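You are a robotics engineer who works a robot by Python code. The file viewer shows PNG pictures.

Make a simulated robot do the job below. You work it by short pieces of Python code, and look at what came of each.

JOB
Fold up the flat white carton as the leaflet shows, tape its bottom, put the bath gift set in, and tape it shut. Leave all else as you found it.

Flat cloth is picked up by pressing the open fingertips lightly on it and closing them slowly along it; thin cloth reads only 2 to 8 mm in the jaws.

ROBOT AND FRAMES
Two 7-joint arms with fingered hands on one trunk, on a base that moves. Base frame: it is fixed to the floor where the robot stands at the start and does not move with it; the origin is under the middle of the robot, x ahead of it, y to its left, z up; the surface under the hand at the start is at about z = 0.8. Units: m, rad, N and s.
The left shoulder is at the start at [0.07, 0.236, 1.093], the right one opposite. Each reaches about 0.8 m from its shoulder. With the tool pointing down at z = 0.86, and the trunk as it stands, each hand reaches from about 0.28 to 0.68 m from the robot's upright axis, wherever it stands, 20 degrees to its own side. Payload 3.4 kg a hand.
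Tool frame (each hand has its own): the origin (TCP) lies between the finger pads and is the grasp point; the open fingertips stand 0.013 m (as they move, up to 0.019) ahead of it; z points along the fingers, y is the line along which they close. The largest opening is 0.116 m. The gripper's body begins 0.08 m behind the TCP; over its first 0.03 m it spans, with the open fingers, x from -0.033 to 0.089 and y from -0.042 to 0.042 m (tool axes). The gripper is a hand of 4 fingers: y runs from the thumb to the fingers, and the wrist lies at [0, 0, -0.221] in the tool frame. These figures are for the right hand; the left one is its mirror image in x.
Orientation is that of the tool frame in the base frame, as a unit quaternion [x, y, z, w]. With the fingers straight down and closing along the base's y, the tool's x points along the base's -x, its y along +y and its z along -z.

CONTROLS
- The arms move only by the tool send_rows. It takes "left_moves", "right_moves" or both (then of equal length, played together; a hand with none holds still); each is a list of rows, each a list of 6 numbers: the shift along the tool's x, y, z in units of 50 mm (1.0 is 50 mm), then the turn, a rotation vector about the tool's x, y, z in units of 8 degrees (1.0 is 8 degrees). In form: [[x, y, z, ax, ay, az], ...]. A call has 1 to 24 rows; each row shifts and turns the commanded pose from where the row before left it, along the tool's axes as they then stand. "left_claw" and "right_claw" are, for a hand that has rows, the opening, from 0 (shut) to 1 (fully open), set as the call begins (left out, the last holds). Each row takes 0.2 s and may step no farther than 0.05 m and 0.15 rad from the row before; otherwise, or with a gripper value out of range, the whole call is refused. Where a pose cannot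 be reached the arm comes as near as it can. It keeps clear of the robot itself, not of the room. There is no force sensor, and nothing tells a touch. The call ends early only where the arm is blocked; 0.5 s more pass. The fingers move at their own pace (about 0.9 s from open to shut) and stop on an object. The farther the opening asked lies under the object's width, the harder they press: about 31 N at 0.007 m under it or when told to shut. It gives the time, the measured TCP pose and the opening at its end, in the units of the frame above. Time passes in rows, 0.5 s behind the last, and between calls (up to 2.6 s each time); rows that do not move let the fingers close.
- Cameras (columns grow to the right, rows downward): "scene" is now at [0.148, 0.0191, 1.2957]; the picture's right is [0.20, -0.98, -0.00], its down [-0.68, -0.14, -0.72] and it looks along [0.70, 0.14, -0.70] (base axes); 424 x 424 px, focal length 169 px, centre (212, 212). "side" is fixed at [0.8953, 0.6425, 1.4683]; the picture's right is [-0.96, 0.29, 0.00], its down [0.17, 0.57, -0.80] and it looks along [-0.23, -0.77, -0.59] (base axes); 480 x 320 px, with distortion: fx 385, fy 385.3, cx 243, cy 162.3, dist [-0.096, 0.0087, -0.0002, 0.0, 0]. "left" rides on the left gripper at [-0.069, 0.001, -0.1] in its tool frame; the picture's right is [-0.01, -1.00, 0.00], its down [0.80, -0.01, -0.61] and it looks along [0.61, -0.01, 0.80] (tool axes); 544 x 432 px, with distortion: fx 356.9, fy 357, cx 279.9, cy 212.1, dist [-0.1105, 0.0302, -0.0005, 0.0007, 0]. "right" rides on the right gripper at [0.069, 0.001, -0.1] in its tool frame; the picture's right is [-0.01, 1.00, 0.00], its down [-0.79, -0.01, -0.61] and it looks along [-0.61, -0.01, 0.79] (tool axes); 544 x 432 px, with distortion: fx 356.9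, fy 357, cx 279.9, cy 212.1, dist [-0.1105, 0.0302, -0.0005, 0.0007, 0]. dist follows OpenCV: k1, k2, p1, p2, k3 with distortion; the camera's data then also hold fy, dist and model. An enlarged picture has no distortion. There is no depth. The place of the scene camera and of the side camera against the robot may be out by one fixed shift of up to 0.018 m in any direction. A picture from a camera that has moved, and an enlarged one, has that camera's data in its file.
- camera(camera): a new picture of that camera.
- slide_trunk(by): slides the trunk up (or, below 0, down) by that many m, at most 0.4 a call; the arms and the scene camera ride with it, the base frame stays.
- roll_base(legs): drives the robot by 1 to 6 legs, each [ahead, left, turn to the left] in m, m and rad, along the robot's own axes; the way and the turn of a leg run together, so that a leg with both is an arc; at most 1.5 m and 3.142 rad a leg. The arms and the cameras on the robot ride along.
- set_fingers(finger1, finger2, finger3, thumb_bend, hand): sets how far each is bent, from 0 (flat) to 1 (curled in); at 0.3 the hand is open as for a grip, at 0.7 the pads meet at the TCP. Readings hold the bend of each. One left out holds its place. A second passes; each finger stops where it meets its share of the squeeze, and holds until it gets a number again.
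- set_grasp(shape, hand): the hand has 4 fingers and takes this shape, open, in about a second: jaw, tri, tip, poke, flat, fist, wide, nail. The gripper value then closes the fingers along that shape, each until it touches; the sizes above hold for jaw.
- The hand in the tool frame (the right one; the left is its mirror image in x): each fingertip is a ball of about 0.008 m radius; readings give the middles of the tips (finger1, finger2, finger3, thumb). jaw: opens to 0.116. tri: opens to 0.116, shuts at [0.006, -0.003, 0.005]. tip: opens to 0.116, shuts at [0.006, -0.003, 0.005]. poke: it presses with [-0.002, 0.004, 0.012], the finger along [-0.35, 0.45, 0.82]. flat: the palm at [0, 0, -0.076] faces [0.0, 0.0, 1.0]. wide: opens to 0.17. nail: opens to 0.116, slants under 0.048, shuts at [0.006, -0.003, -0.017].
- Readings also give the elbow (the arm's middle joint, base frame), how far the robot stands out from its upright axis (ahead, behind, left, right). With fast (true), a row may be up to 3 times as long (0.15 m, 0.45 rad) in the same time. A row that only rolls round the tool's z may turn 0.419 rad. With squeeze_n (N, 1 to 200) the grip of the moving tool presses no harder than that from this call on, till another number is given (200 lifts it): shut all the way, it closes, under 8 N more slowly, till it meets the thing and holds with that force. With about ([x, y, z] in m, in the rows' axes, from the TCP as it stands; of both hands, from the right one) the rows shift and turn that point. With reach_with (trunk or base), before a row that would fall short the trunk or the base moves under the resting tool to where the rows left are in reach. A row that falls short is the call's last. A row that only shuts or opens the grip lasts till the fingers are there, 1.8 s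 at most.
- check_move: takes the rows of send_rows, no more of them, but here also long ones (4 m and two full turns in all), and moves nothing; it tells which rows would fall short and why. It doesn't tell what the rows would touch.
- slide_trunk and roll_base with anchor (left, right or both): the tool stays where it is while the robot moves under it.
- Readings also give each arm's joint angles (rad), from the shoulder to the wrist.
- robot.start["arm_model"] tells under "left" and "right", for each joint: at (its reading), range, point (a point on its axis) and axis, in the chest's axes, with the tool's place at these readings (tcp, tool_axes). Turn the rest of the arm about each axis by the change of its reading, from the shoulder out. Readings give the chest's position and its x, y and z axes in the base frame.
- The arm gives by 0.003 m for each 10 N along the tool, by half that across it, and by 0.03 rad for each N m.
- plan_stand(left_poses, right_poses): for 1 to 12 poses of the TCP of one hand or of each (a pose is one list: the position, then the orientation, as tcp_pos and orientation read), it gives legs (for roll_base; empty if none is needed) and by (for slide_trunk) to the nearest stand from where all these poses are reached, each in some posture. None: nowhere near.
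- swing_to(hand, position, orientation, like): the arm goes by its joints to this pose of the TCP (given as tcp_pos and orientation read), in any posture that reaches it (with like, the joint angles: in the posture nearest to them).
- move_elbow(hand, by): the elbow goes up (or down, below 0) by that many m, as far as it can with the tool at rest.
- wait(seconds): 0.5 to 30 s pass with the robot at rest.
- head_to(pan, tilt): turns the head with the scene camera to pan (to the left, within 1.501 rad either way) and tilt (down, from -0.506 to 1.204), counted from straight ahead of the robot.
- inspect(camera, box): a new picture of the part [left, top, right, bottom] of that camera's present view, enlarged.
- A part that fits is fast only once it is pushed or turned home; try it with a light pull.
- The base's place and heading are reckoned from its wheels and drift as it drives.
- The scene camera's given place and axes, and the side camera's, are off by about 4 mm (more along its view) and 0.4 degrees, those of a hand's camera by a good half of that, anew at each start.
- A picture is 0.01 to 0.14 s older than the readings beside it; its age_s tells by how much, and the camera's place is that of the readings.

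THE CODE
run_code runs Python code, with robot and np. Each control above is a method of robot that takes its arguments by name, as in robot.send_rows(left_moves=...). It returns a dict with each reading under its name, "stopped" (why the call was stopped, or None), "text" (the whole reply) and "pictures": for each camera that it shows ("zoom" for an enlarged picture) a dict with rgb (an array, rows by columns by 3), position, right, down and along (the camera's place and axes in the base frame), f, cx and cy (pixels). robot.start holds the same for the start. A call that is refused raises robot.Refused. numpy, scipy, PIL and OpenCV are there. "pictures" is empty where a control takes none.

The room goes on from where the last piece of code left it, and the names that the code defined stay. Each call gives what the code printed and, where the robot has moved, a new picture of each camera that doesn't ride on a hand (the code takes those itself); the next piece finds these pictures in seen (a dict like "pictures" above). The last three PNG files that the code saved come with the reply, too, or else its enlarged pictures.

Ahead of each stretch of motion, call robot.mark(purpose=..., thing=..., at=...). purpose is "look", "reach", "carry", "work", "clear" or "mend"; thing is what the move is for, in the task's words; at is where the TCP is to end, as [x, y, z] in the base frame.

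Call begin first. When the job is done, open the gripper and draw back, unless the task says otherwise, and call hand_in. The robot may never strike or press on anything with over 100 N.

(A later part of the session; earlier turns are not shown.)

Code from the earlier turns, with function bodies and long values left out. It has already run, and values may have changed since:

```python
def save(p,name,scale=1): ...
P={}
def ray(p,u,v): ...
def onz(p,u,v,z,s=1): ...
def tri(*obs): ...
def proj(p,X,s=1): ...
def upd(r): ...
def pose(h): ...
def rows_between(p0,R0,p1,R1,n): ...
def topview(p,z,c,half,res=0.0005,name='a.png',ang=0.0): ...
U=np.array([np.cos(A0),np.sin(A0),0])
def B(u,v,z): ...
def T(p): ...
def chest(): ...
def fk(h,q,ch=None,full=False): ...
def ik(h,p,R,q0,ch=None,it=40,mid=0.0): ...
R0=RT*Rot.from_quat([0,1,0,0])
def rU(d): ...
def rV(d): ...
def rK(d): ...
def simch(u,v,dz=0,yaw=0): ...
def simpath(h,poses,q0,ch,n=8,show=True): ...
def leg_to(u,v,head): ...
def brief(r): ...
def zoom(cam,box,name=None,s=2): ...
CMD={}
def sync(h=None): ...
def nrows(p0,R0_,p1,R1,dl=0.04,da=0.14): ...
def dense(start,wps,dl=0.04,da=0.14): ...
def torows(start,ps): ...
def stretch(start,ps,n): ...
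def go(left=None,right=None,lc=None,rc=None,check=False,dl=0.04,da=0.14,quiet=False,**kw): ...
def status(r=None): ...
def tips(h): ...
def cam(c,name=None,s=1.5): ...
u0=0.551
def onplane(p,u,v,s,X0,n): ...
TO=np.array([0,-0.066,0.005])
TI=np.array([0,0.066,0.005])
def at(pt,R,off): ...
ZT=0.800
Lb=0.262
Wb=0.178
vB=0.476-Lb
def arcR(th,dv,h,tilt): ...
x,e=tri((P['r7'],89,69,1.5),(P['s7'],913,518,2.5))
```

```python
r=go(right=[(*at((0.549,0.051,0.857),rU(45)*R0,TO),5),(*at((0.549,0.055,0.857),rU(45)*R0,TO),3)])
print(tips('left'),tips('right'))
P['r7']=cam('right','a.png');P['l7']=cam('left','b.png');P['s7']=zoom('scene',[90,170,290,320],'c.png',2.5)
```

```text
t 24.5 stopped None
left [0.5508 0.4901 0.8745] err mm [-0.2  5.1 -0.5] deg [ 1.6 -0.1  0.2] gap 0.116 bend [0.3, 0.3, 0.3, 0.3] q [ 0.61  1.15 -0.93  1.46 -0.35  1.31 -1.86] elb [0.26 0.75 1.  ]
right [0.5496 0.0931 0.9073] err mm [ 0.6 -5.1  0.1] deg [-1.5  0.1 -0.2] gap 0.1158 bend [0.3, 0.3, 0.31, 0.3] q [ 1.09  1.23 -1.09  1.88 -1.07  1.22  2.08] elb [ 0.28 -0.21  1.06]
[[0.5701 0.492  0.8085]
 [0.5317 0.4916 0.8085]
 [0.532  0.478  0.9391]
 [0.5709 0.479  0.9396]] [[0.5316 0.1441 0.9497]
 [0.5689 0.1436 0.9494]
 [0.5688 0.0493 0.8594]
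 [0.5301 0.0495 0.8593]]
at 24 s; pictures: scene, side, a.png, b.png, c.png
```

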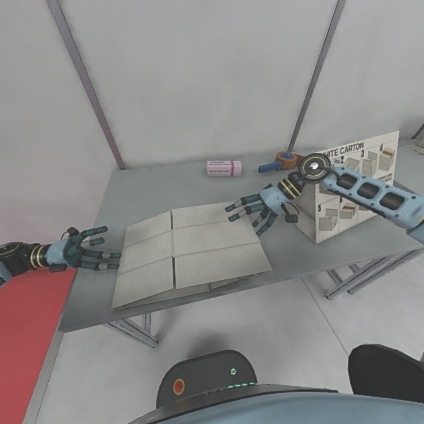

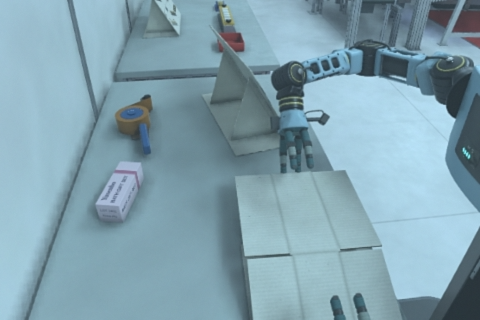

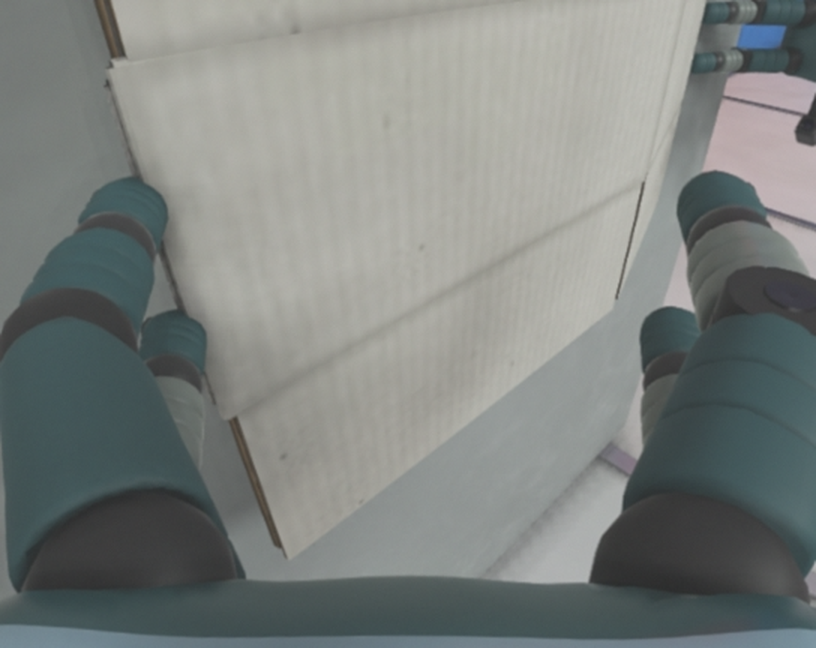

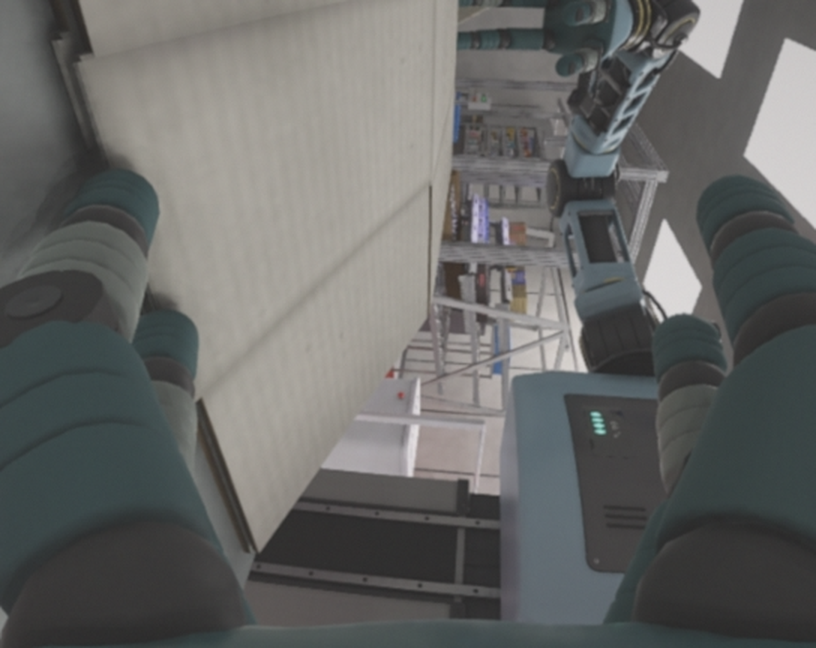

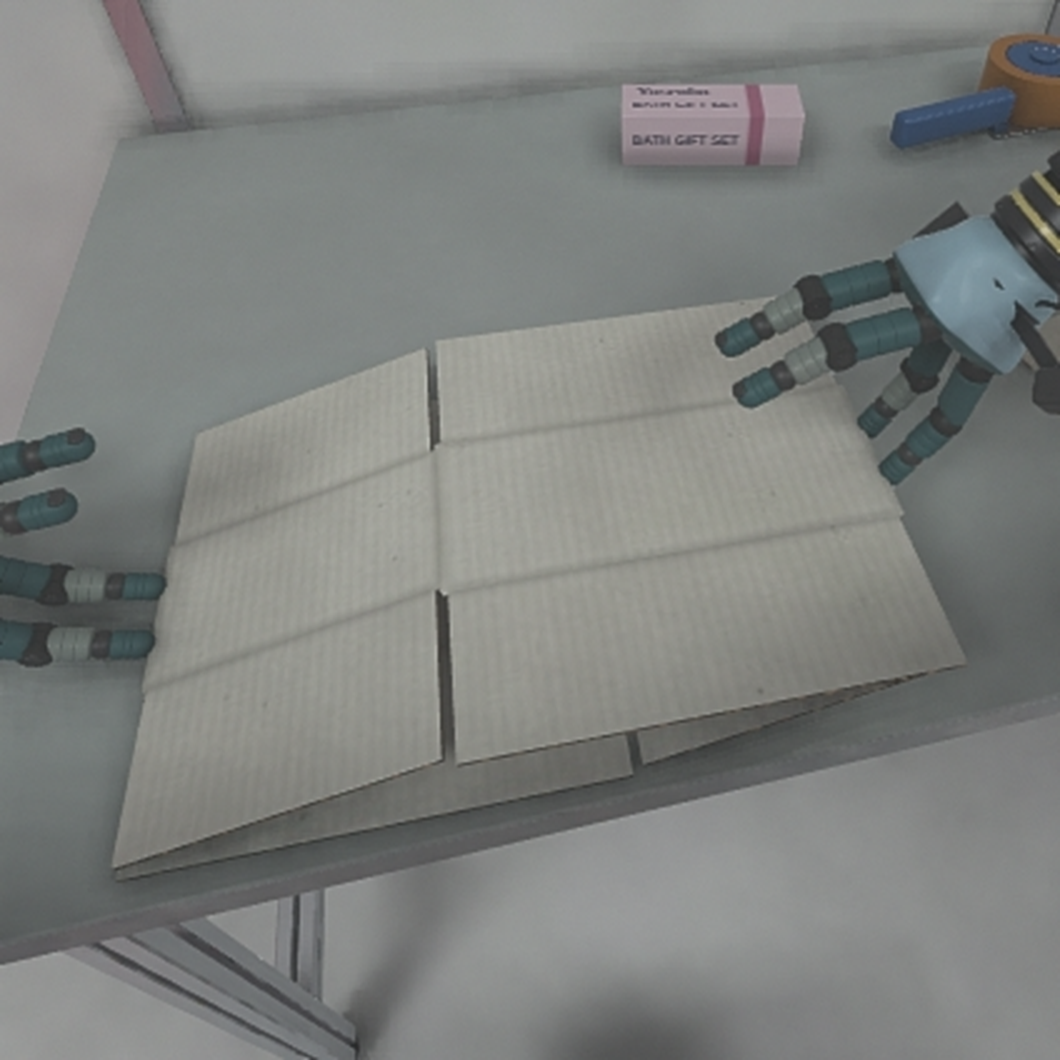

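```python
def arcR(th,dv,h,tilt):
    t=np.radians(th)
    return at((0.549,0.031+Wb*(1-np.cos(t))+dv,ZT+0.004+Wb*np.sin(t)-h),rU(tilt)*R0,TO)
robot.mark(purpose='work',thing='flat white carton',at=list(arcR(55,0.005,0.012,24)[0]))
r=go(right=[(*arcR(25,0.014,0.006,38),3),(*arcR(33,0.011,0.007,29),3),(*arcR(43,0.008,0.009,25),3),(*arcR(55,0.005,0.012,24),3)])
print(tips('left'),tips('right'))
P['r7']=cam('right','a.png');P['l7']=cam('left','b.png');P['s7']=zoom('scene',[90,140,290,320],'c.png',2.5)
```

```text
t 27.6 stopped None
left [0.5506 0.4913 0.874 ] err mm [-0.4  6.3 -1. ] deg [ 1.9 -0.2  0.2] gap 0.1157 bend [0.3, 0.3, 0.3, 0.3] q [ 0.62  1.15 -0.93  1.46 -0.35  1.31 -1.85] elb [0.26 0.75 1.  ]
right [0.55   0.1668 0.9749] err mm [ 1.  -3.4  5.7] deg [-1.8 -0.3 -0.4] gap 0.1159 bend [0.3, 0.3, 0.29, 0.21] q [ 1.49  0.86 -1.2   1.89 -1.34  1.54  2.63] elb [ 0.37 -0.15  1.09]
[[0.5698 0.4941 0.8078]
 [0.5316 0.493  0.808 ]
 [0.5316 0.4789 0.9385]
 [0.5705 0.4798 0.9391]] [[0.532  0.2298 0.9957]
 [0.5693 0.2291 0.9958]
 [0.5684 0.1067 0.9456]
 [0.5307 0.1075 0.9453]]
at 28 s; pictures: scene, side, a.png, b.png, c.png
```

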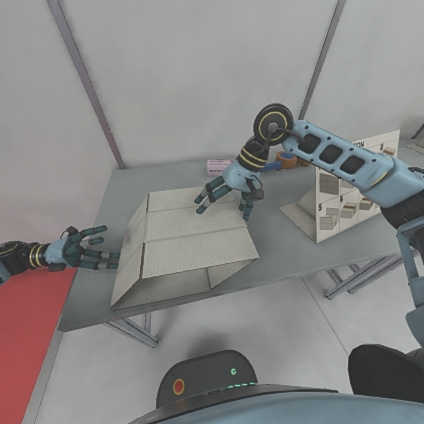

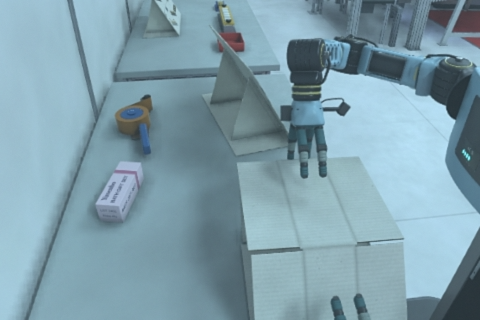

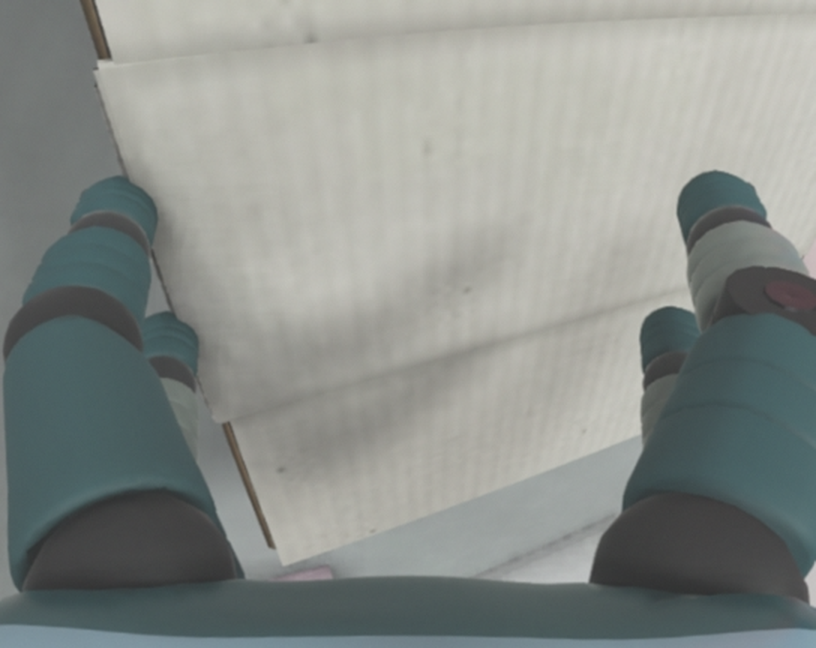

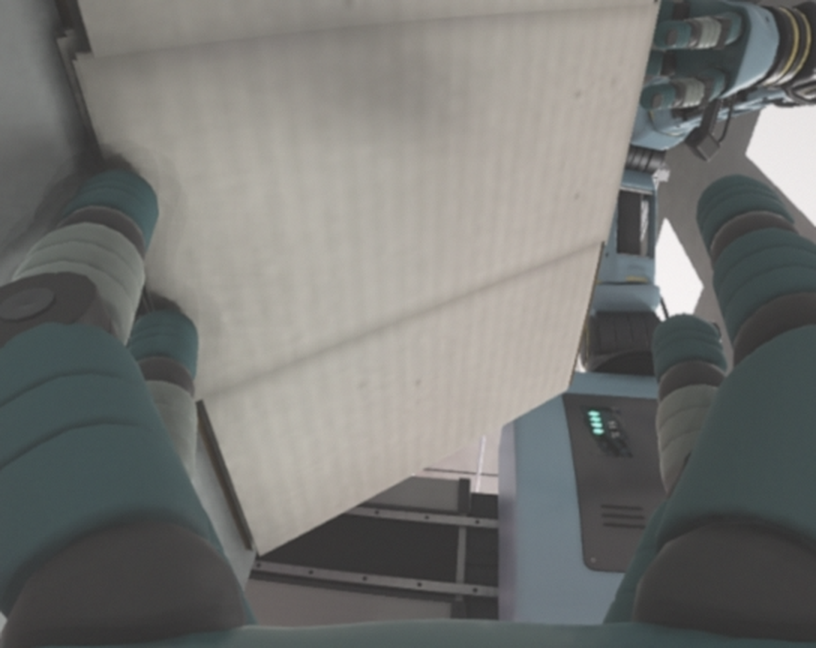

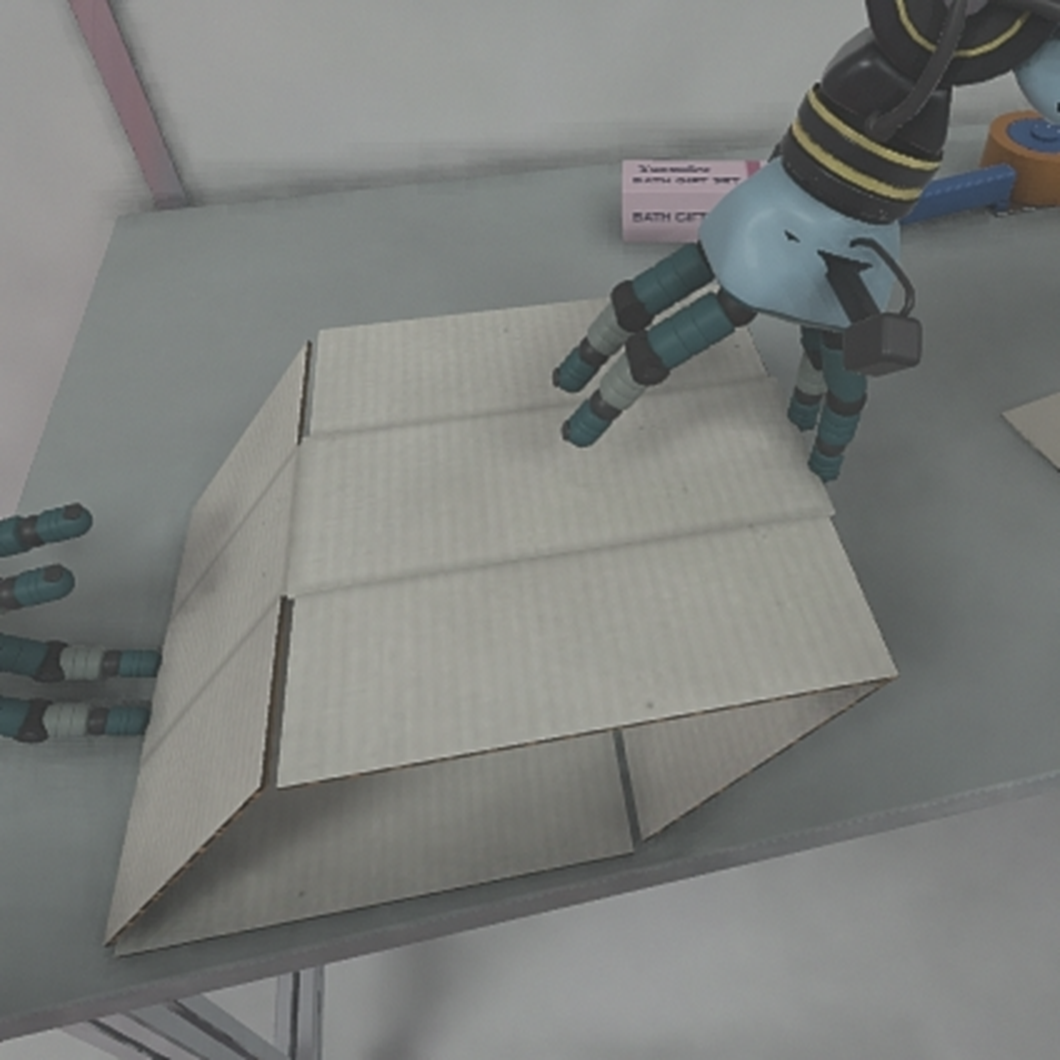

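```python
def Rt(v,z,tilt): return at((0.549,v,z),rU(tilt)*R0,TO)
def Lt(v,z,tilt): return at((u0,v,z),rU(tilt)*R0,TI)
print(T(CMD['left'][0]+CMD['left'][1].apply(TI)))
robot.mark(purpose='work',thing='flat white carton',at=list(Rt(0.222,0.962,30)[0]))
r=go(right=[(*Rt(0.135,0.961,24),3),(*Rt(0.165,0.968,25),3),(*Rt(0.194,0.966,27),3),(*Rt(0.222,0.962,30),3)],
     left=[(*Lt(0.485,0.809,-89),3),(*Lt(0.485,0.809,-93),3),(*Lt(0.485,0.809,-97),3),(*Lt(0.485,0.809,-98),3)])
print(tips('left'),tips('right'))
P['r7']=cam('right','a.png');P['l7']=cam('left','b.png');P['s7']=zoom('scene',[70,130,270,330],'c.png',2.5)
```

```text
[0.551  0.4846 0.8088]
t 30.7 stopped None
left [0.5505 0.5002 0.8728] err mm [-0.5  1.  -0.9] deg [ 0.2  0.1 -0.2] gap 0.1159 bend [0.3, 0.29, 0.3, 0.3] q [ 0.56  1.03 -0.92  1.28 -0.19  1.48 -1.98] elb [0.27 0.73 0.97]
right [0.5501 0.2791 0.9983] err mm [ 1.1  2.5 -1. ] deg [-0.2  0.1  0. ] gap 0.1159 bend [0.3, 0.3, 0.3, 0.28] q [ 1.52  0.58 -1.21  1.78 -1.36  1.42  2.79] elb [ 0.42 -0.09  1.09]
[[0.5696 0.4863 0.8094]
 [0.5312 0.4856 0.807 ]
 [0.5319 0.5035 0.9385]
 [0.5708 0.5043 0.9387]] [[0.5318 0.3387 1.0273]
 [0.5691 0.3383 1.0272]
 [0.5687 0.2245 0.9613]
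 [0.5314 0.2244 0.9609]]
at 31 s; pictures: scene, side, a.png, b.png, c.png
```

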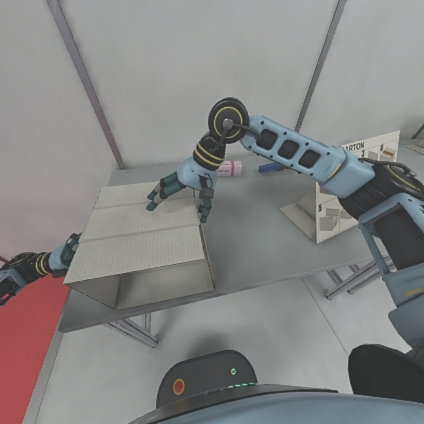

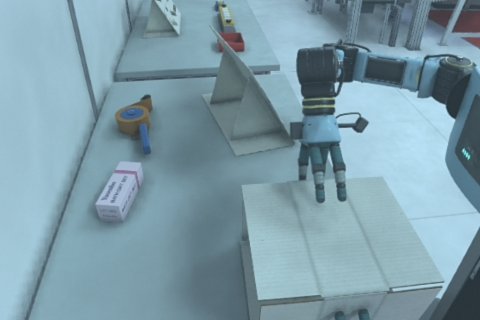

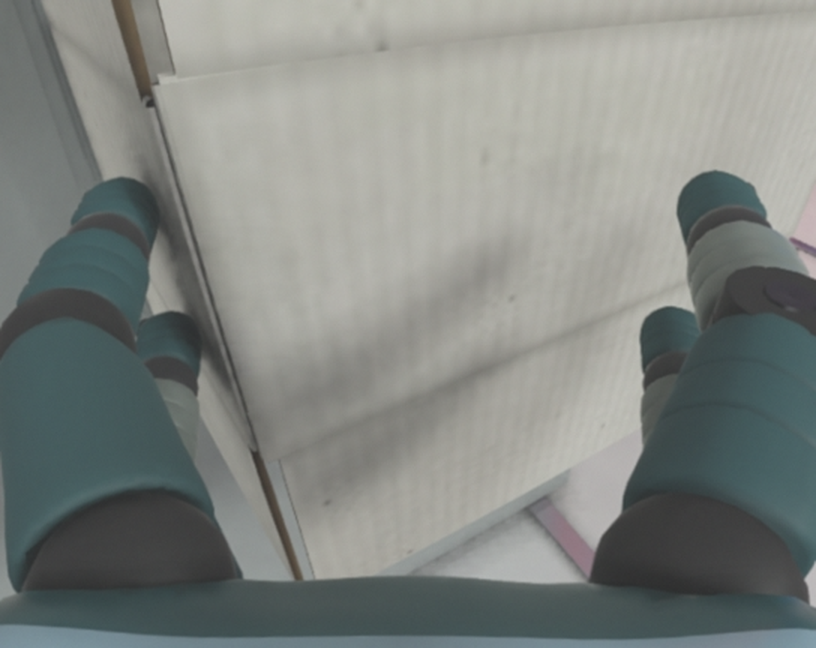

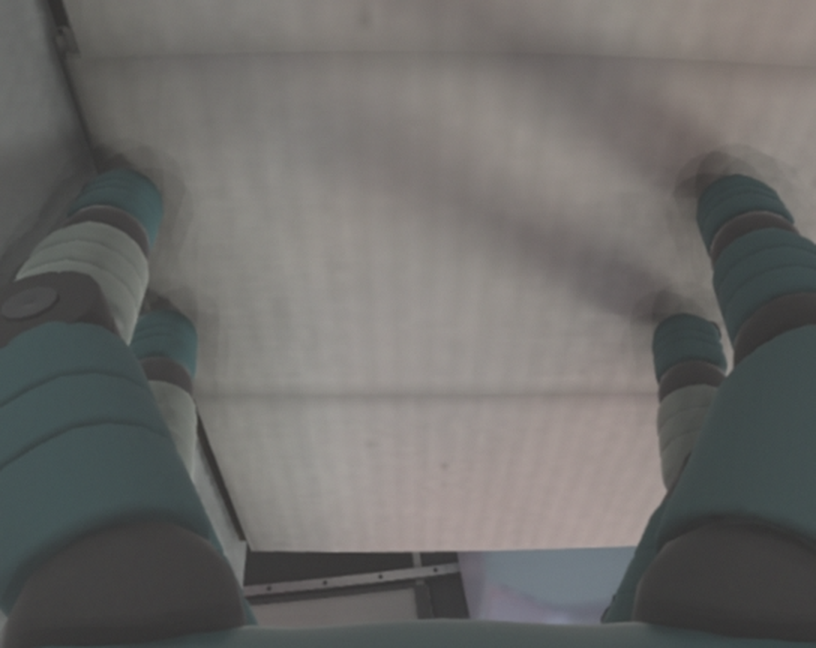

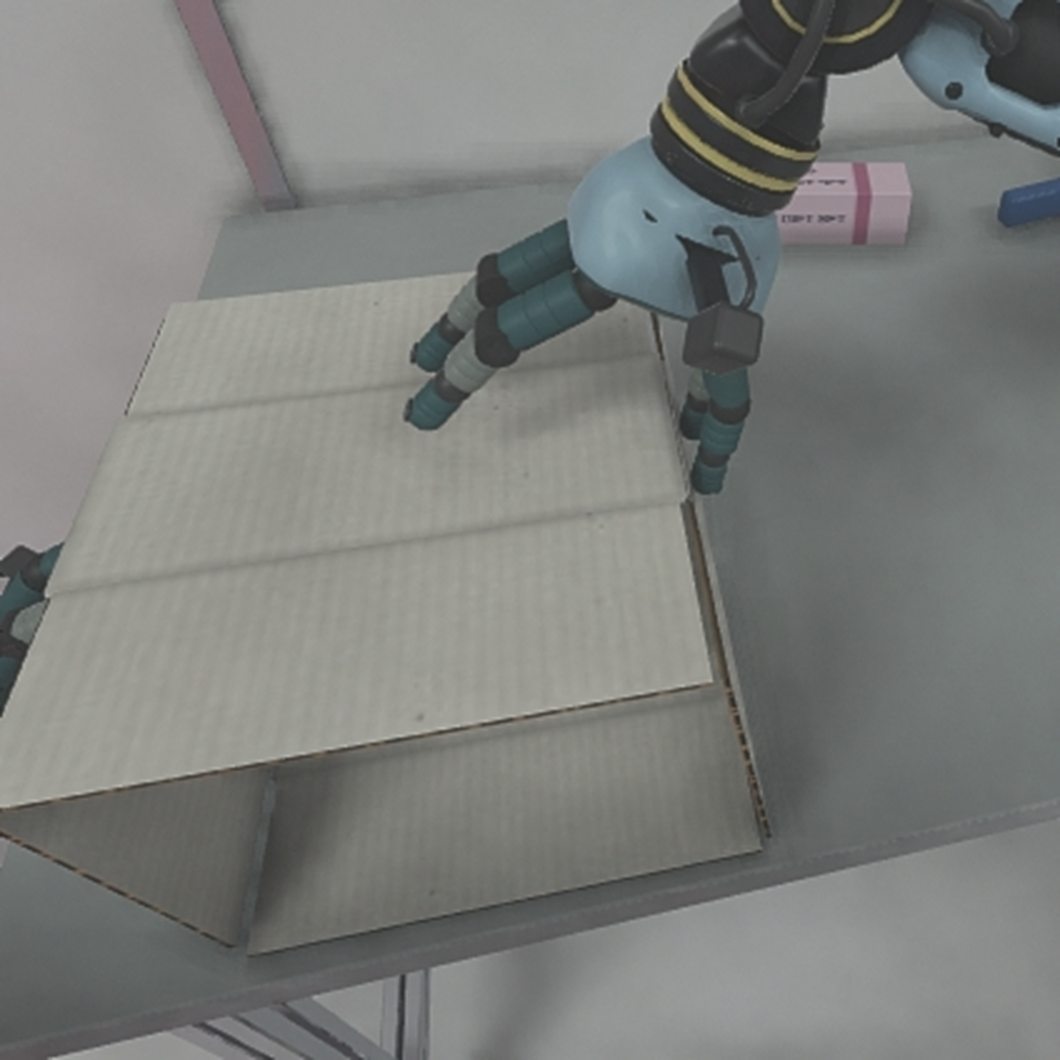

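```python
robot.mark(purpose='reach',thing='flat white carton',at=list(Rt(0.175,0.94,62)[0]))
r=go(right=[(*Rt(0.175,0.94,62),7)])
print(tips('right'))
P['r7']=cam('right','a.png');P['l7']=cam('left','b.png');P['s7']=zoom('scene',[70,130,270,330],'c.png',2.5)
```

```text
t 32.8 stopped None
left [0.5502 0.499  0.8723] err mm [-0.8 -0.1 -1.4] deg [ 0.2  0.1 -0.2] gap 0.116 bend [0.3, 0.3, 0.3, 0.3] q [ 0.56  1.03 -0.92  1.27 -0.19  1.48 -1.98] elb [0.27 0.73 0.97]
right [0.5502 0.2023 0.9998] err mm [ 1.2  0.8 -0.8] deg [-0.2 -0.2 -0.2] gap 0.1154 bend [0.3, 0.3, 0.29, 0.31] q [ 1.05  1.03 -0.92  1.94 -0.97  1.06  2.26] elb [ 0.32 -0.18  1.03]
[[0.5318 0.2375 1.0559]
 [0.5691 0.2371 1.0557]
 [0.5691 0.1746 0.9396]
 [0.5307 0.1747 0.9383]]
at 33 s; pictures: scene, side, a.png, b.png, c.png
```

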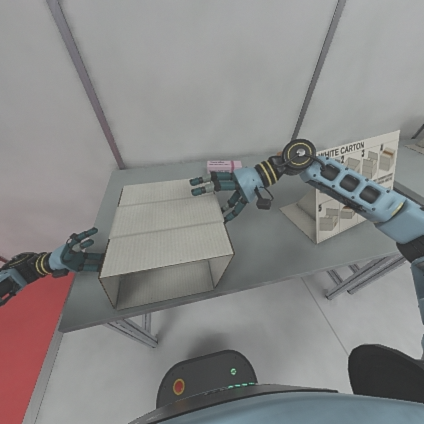

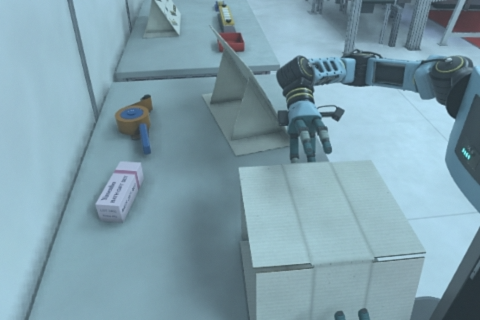

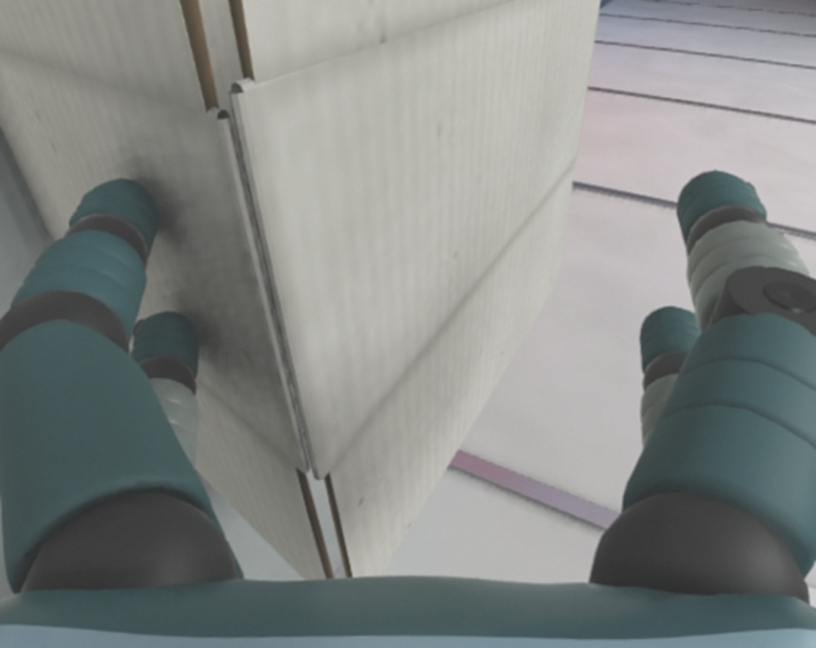

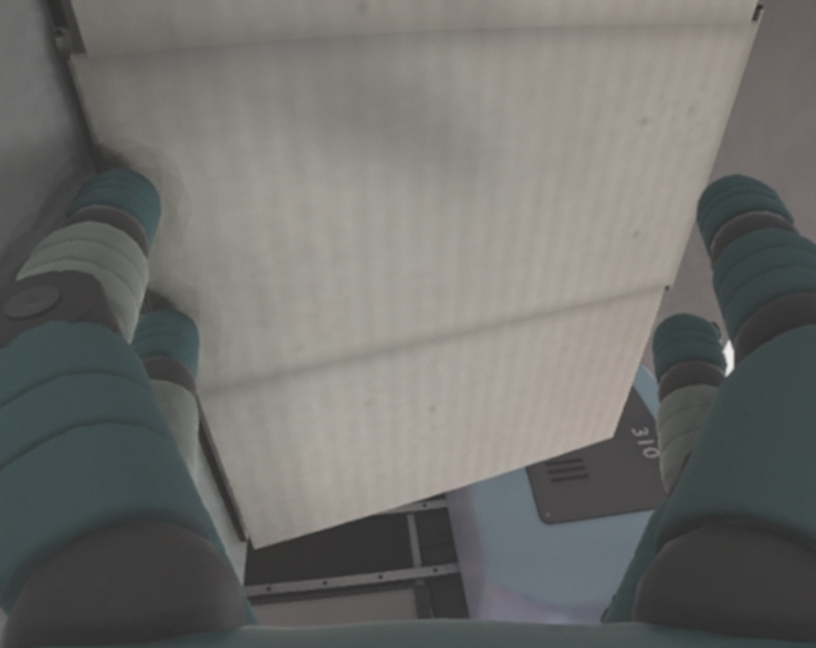

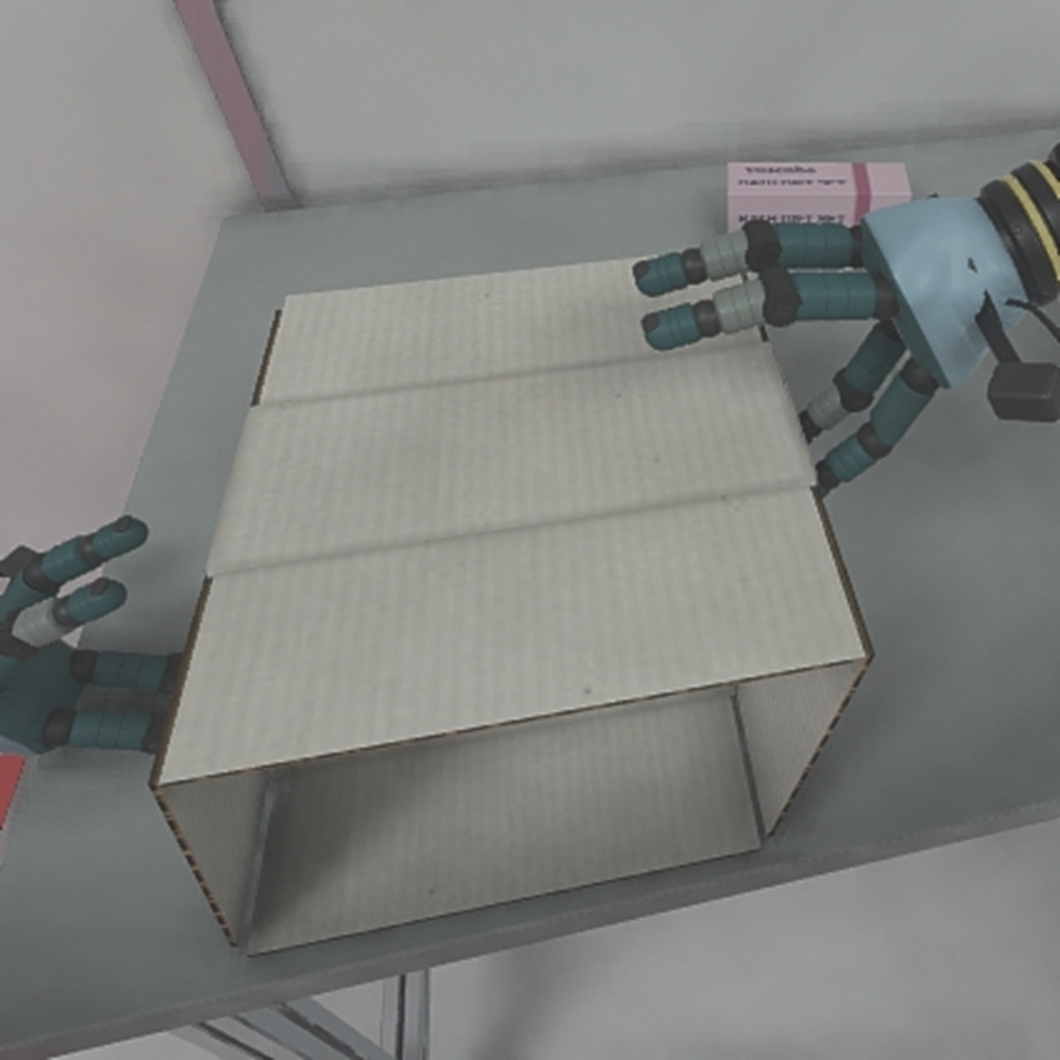

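```python
s7=P['s7'];r7=P['r7'];l7=P['l7']
pts={}
for n,uv,z in [('topL',(161,782),None),('topR',(866,656),None),('botL',(249,953),None),('botR',(760,849),None)]:
    pts[n]=T(onplane(s7,*uv,2.5,B(0.410,0,0),U));print(n,pts[n])
d=pts['topL']-pts['botL'];print(np.degrees(np.arctan2(d[2],-d[1])),np.linalg.norm(d))
d=pts['topR']-pts['botR'];print(np.degrees(np.arctan2(d[2],-d[1])),np.linalg.norm(d))
x,e=tri((r7,233,91,1.5),(s7,815,485,2.5));print('top right corner',T(x),e)
x,e=tri((l7,667,287,1.5),(s7,207,576,2.5));print('top left corner',T(x),e)
zoom('right',[20,90,160,260],'a.png',2);
```

```text
topL [0.41   0.4269 0.9981]
topR [0.41   0.1814 0.9966]
botL [0.41   0.4657 0.8237]
botR [0.41   0.2207 0.8199]
77.46812729410216 0.17871266755060244
77.43954794975697 0.18104850214723608
top right corner [0.5042 0.1752 0.9824] [0.0027, 0.0027]
top left corner [0.5047 0.4379 0.9837] [0.0023, 0.0023]
at 33 s; pictures: a.png
```

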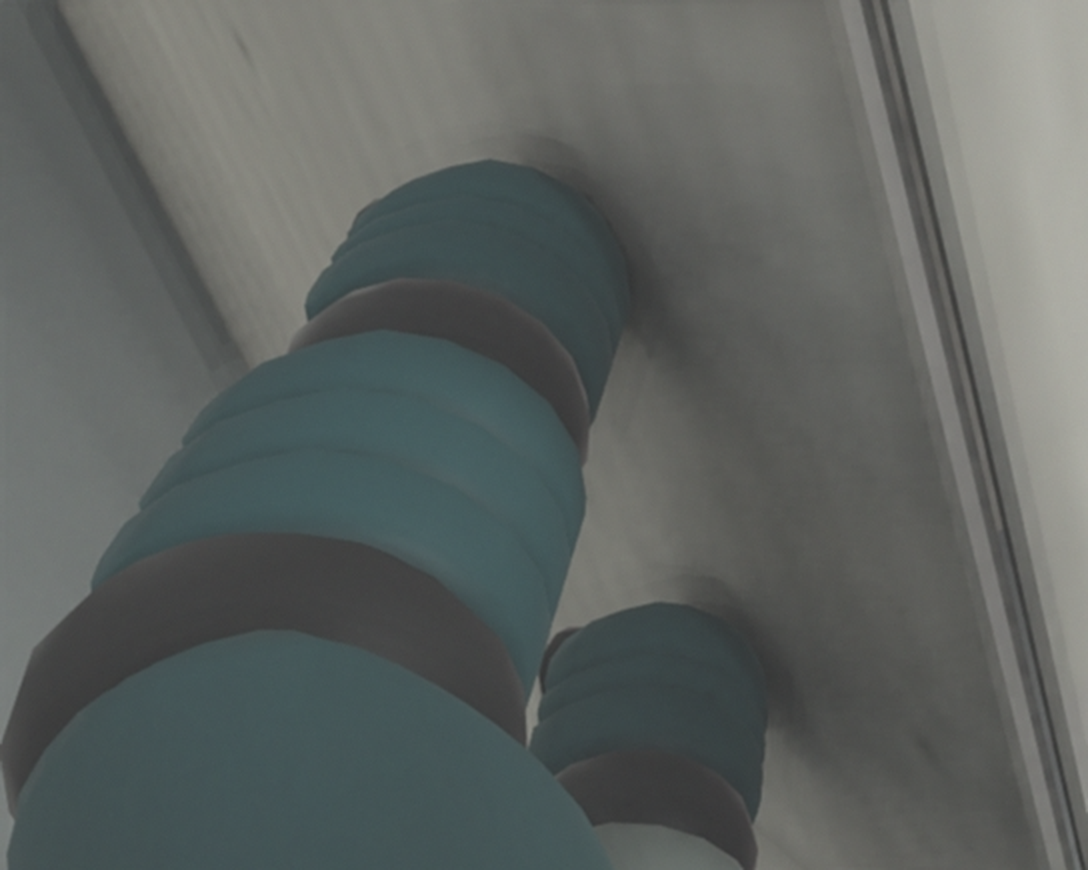

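```python
def Larc(D,tilt=-99):
    d=np.radians(D);return Lt(0.2215+0.263*np.cos(d),0.809+0.263*np.sin(d),tilt)
robot.mark(purpose='work',thing='flat white carton',at=list(Larc(23)[0]))
r=go(right=[(*Rt(0.220,0.938,70),4),(*Rt(0.221,0.938,73),2),(*Rt(0.221,0.938,76),2),(*Rt(0.221,0.938,78),2)],
     left=[(*Larc(0),4),(*Larc(7),2),(*Larc(15),2),(*Larc(23),2)])
print(tips('left'),tips('right'))
P['s7']=zoom('scene',[70,130,270,330],'c.png',2.5)
```

```text
t 35.5 stopped None
left [0.5521 0.4806 0.9765] err mm [1.1 1.8 0.3] deg [ 0.3 -0.1  0. ] gap 0.116 bend [0.3, 0.3, 0.29, 0.28] q [ 0.6   1.19 -0.82  1.59 -0.11  1.32 -1.8 ] elb [0.26 0.76 1.01]
right [0.5503 0.2297 1.0036] err mm [ 1.3 -0.1  0. ] deg [-0.6 -0.1 -0.2] gap 0.116 bend [0.3, 0.3, 0.29, 0.29] q [ 0.85  0.98 -0.84  1.93 -0.8   0.9   2.04] elb [ 0.32 -0.18  1.  ]
[[0.5709 0.4656 0.9131]
 [0.533  0.4659 0.9131]
 [0.533  0.487  1.0433]
 [0.5704 0.4867 1.0435]] [[0.5319 0.2485 1.0671]
 [0.5692 0.2482 1.0668]
 [0.5693 0.2192 0.9382]
 [0.5318 0.2205 0.9374]]
at 35 s; pictures: scene, side, c.png
```

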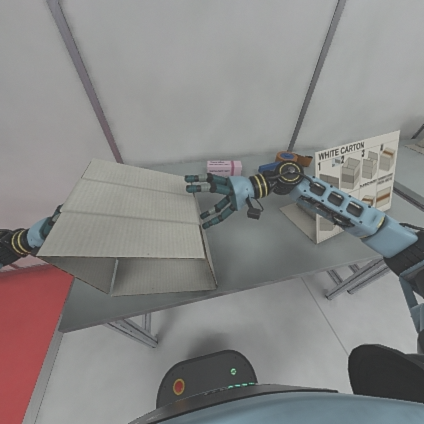

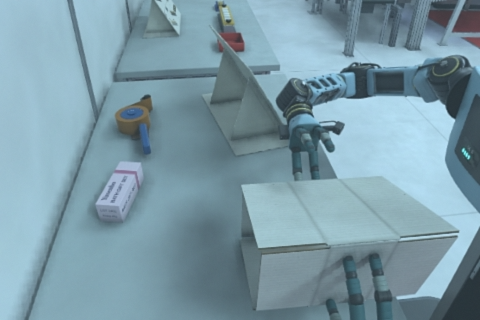

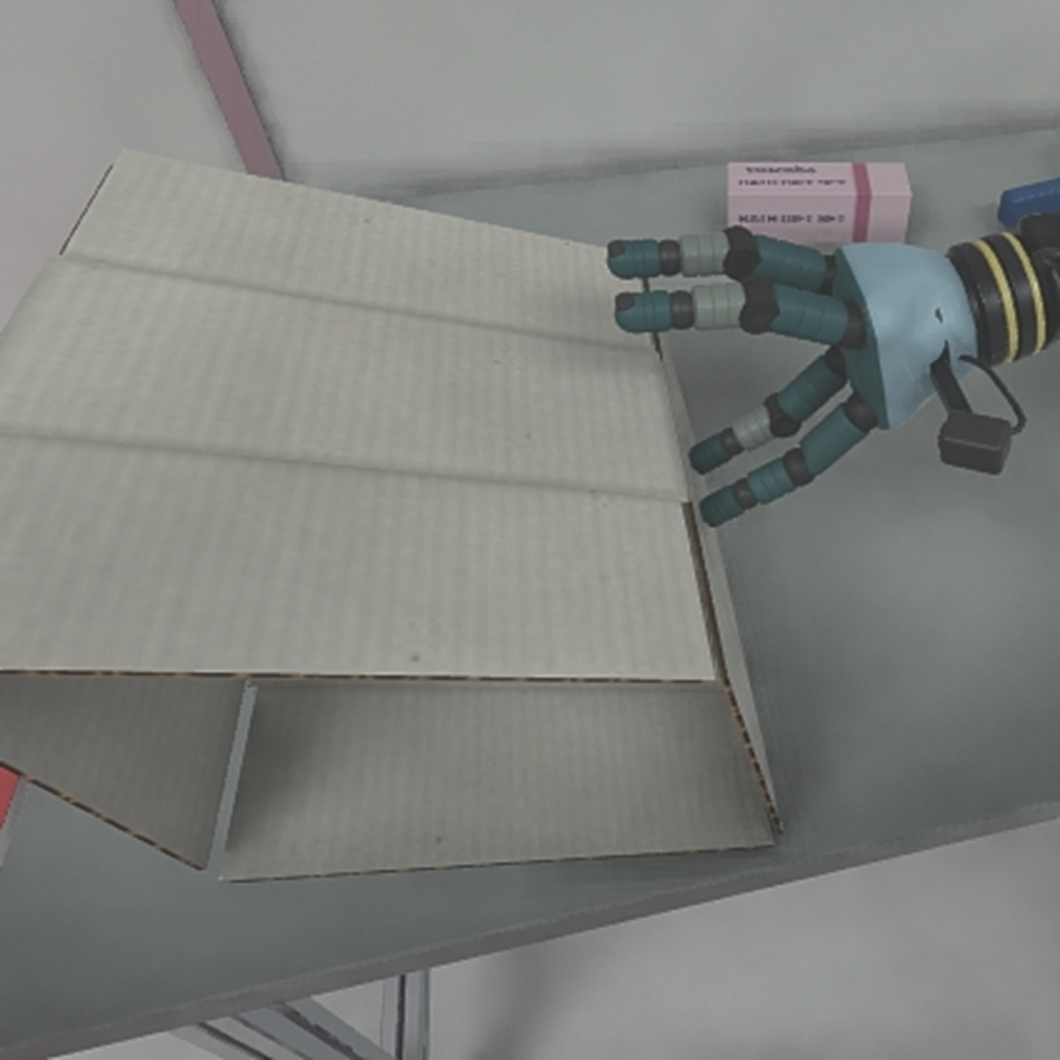

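```python
robot.mark(purpose='work',thing='flat white carton',at=list(Larc(0)[0]))
r=go(right=[(*Rt(0.220,0.938,80),2),(*Rt(0.219,0.938,82),2),(*Rt(0.217,0.938,84),2),(*Rt(0.180,0.93,88),4)],
     left=[(*Larc(15),2),(*Larc(7),2),(*Larc(0,-98),2),(*Lt(0.485,0.809,-97),4)])
print(tips('left'),tips('right'))
P['s7']=zoom('scene',[70,130,270,330],'c.png',2.5);P['r7']=cam('right','a.png');P['l7']=cam('left','b.png')
```

```text
t 38.2 stopped None
left [0.5499 0.4982 0.8729] err mm [-1.1  0.2 -1. ] deg [-0.   0.3 -0.3] gap 0.116 bend [0.3, 0.29, 0.29, 0.22] q [ 0.56  1.04 -0.92  1.29 -0.2   1.47 -1.96] elb [0.27 0.74 0.97]
right [0.5485 0.1787 0.9959] err mm [-0.5  1.4 -0.2] deg [-0.  -0.1 -0.2] gap 0.1155 bend [0.3, 0.3, 0.3, 0.3] q [ 0.6   1.04 -0.67  1.86 -0.53  1.    1.73] elb [ 0.28 -0.19  0.98]
[[0.5688 0.4857 0.8078]
 [0.5307 0.4859 0.8072]
 [0.5317 0.5018 0.9394]
 [0.5689 0.5013 0.9387]] [[0.5301 0.1855 1.0618]
 [0.5674 0.1853 1.0614]
 [0.567  0.1811 0.9295]
 [0.53   0.1811 0.9299]]
at 38 s; pictures: scene, side, c.png, a.png, b.png
```

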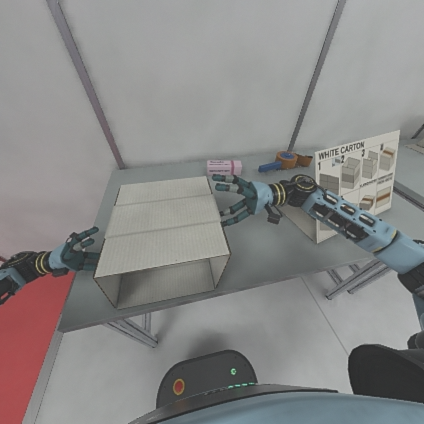

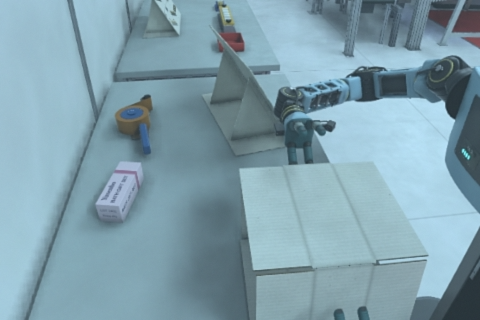

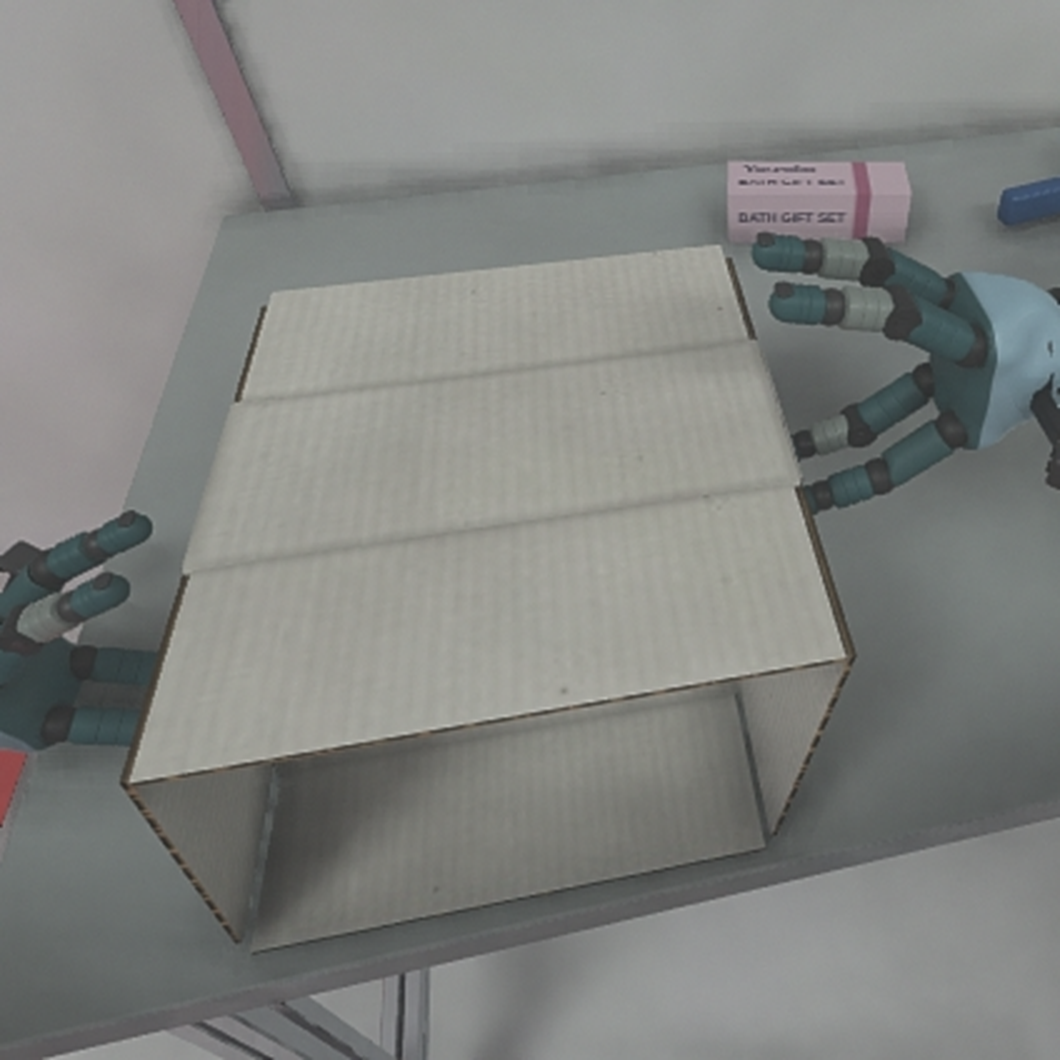

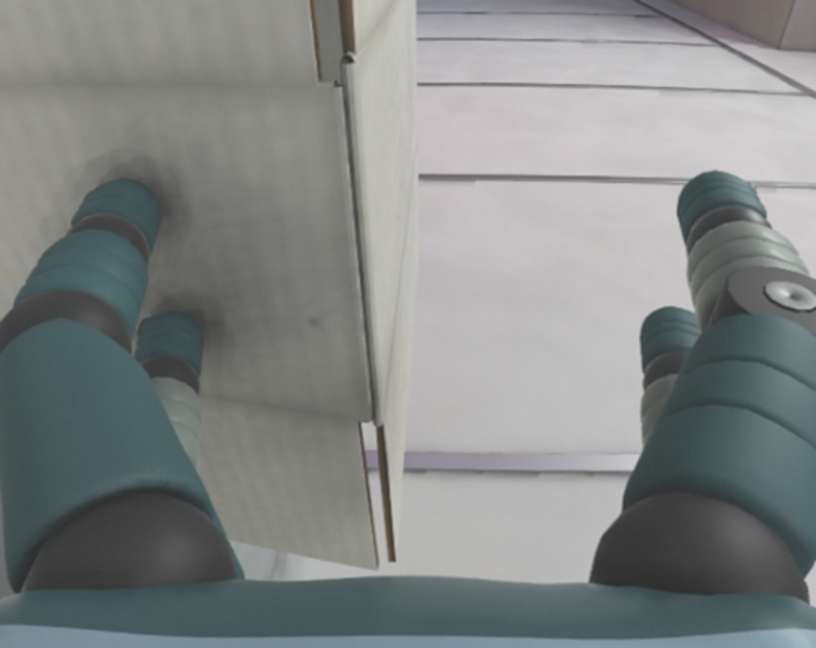

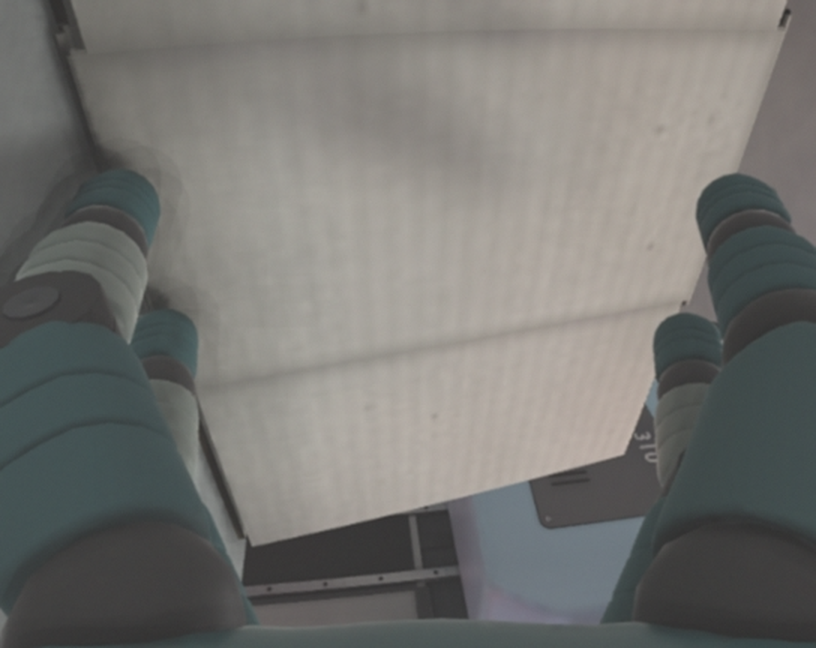

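```python
robot.mark(purpose='work',thing='flat white carton',at=list(Rt(0.135,0.93,66)[0]))
r=go(right=[(*Rt(0.135,0.93,66),5)])
def theta_lying(p,tl,bl,tr,br,s=2.5,u=0.4215):
    q=[T(onplane(p,*uv,s,B(u,0,0),U)) for uv in (tl,bl,tr,br)];print(np.array(q))
    for a,b in((0,1),(2,3)):
        d=q[a]-q[b];print(np.degrees(np.arctan2(d[2],-d[1])),np.linalg.norm(d))
P['s7']=zoom('scene',[70,130,270,330],'c.png',2.5);P['r7']=cam('right','a.png')
```

```text
t 39.7 stopped None
left [0.5499 0.4981 0.8729] err mm [-1.1  0.1 -1. ] deg [-0.   0.3 -0.3] gap 0.116 bend [0.3, 0.29, 0.29, 0.22] q [ 0.56  1.04 -0.92  1.29 -0.2   1.47 -1.97] elb [0.27 0.74 0.97]
right [0.55   0.1579 0.9924] err mm [1.  0.7 0.1] deg [ 0.  -0.  -0.1] gap 0.1155 bend [0.3, 0.3, 0.29, 0.3] q [ 0.89  1.13 -0.79  1.9  -0.83  1.11  2.08] elb [ 0.29 -0.2   1.02]
at 40 s; pictures: scene, side, c.png, a.png
```

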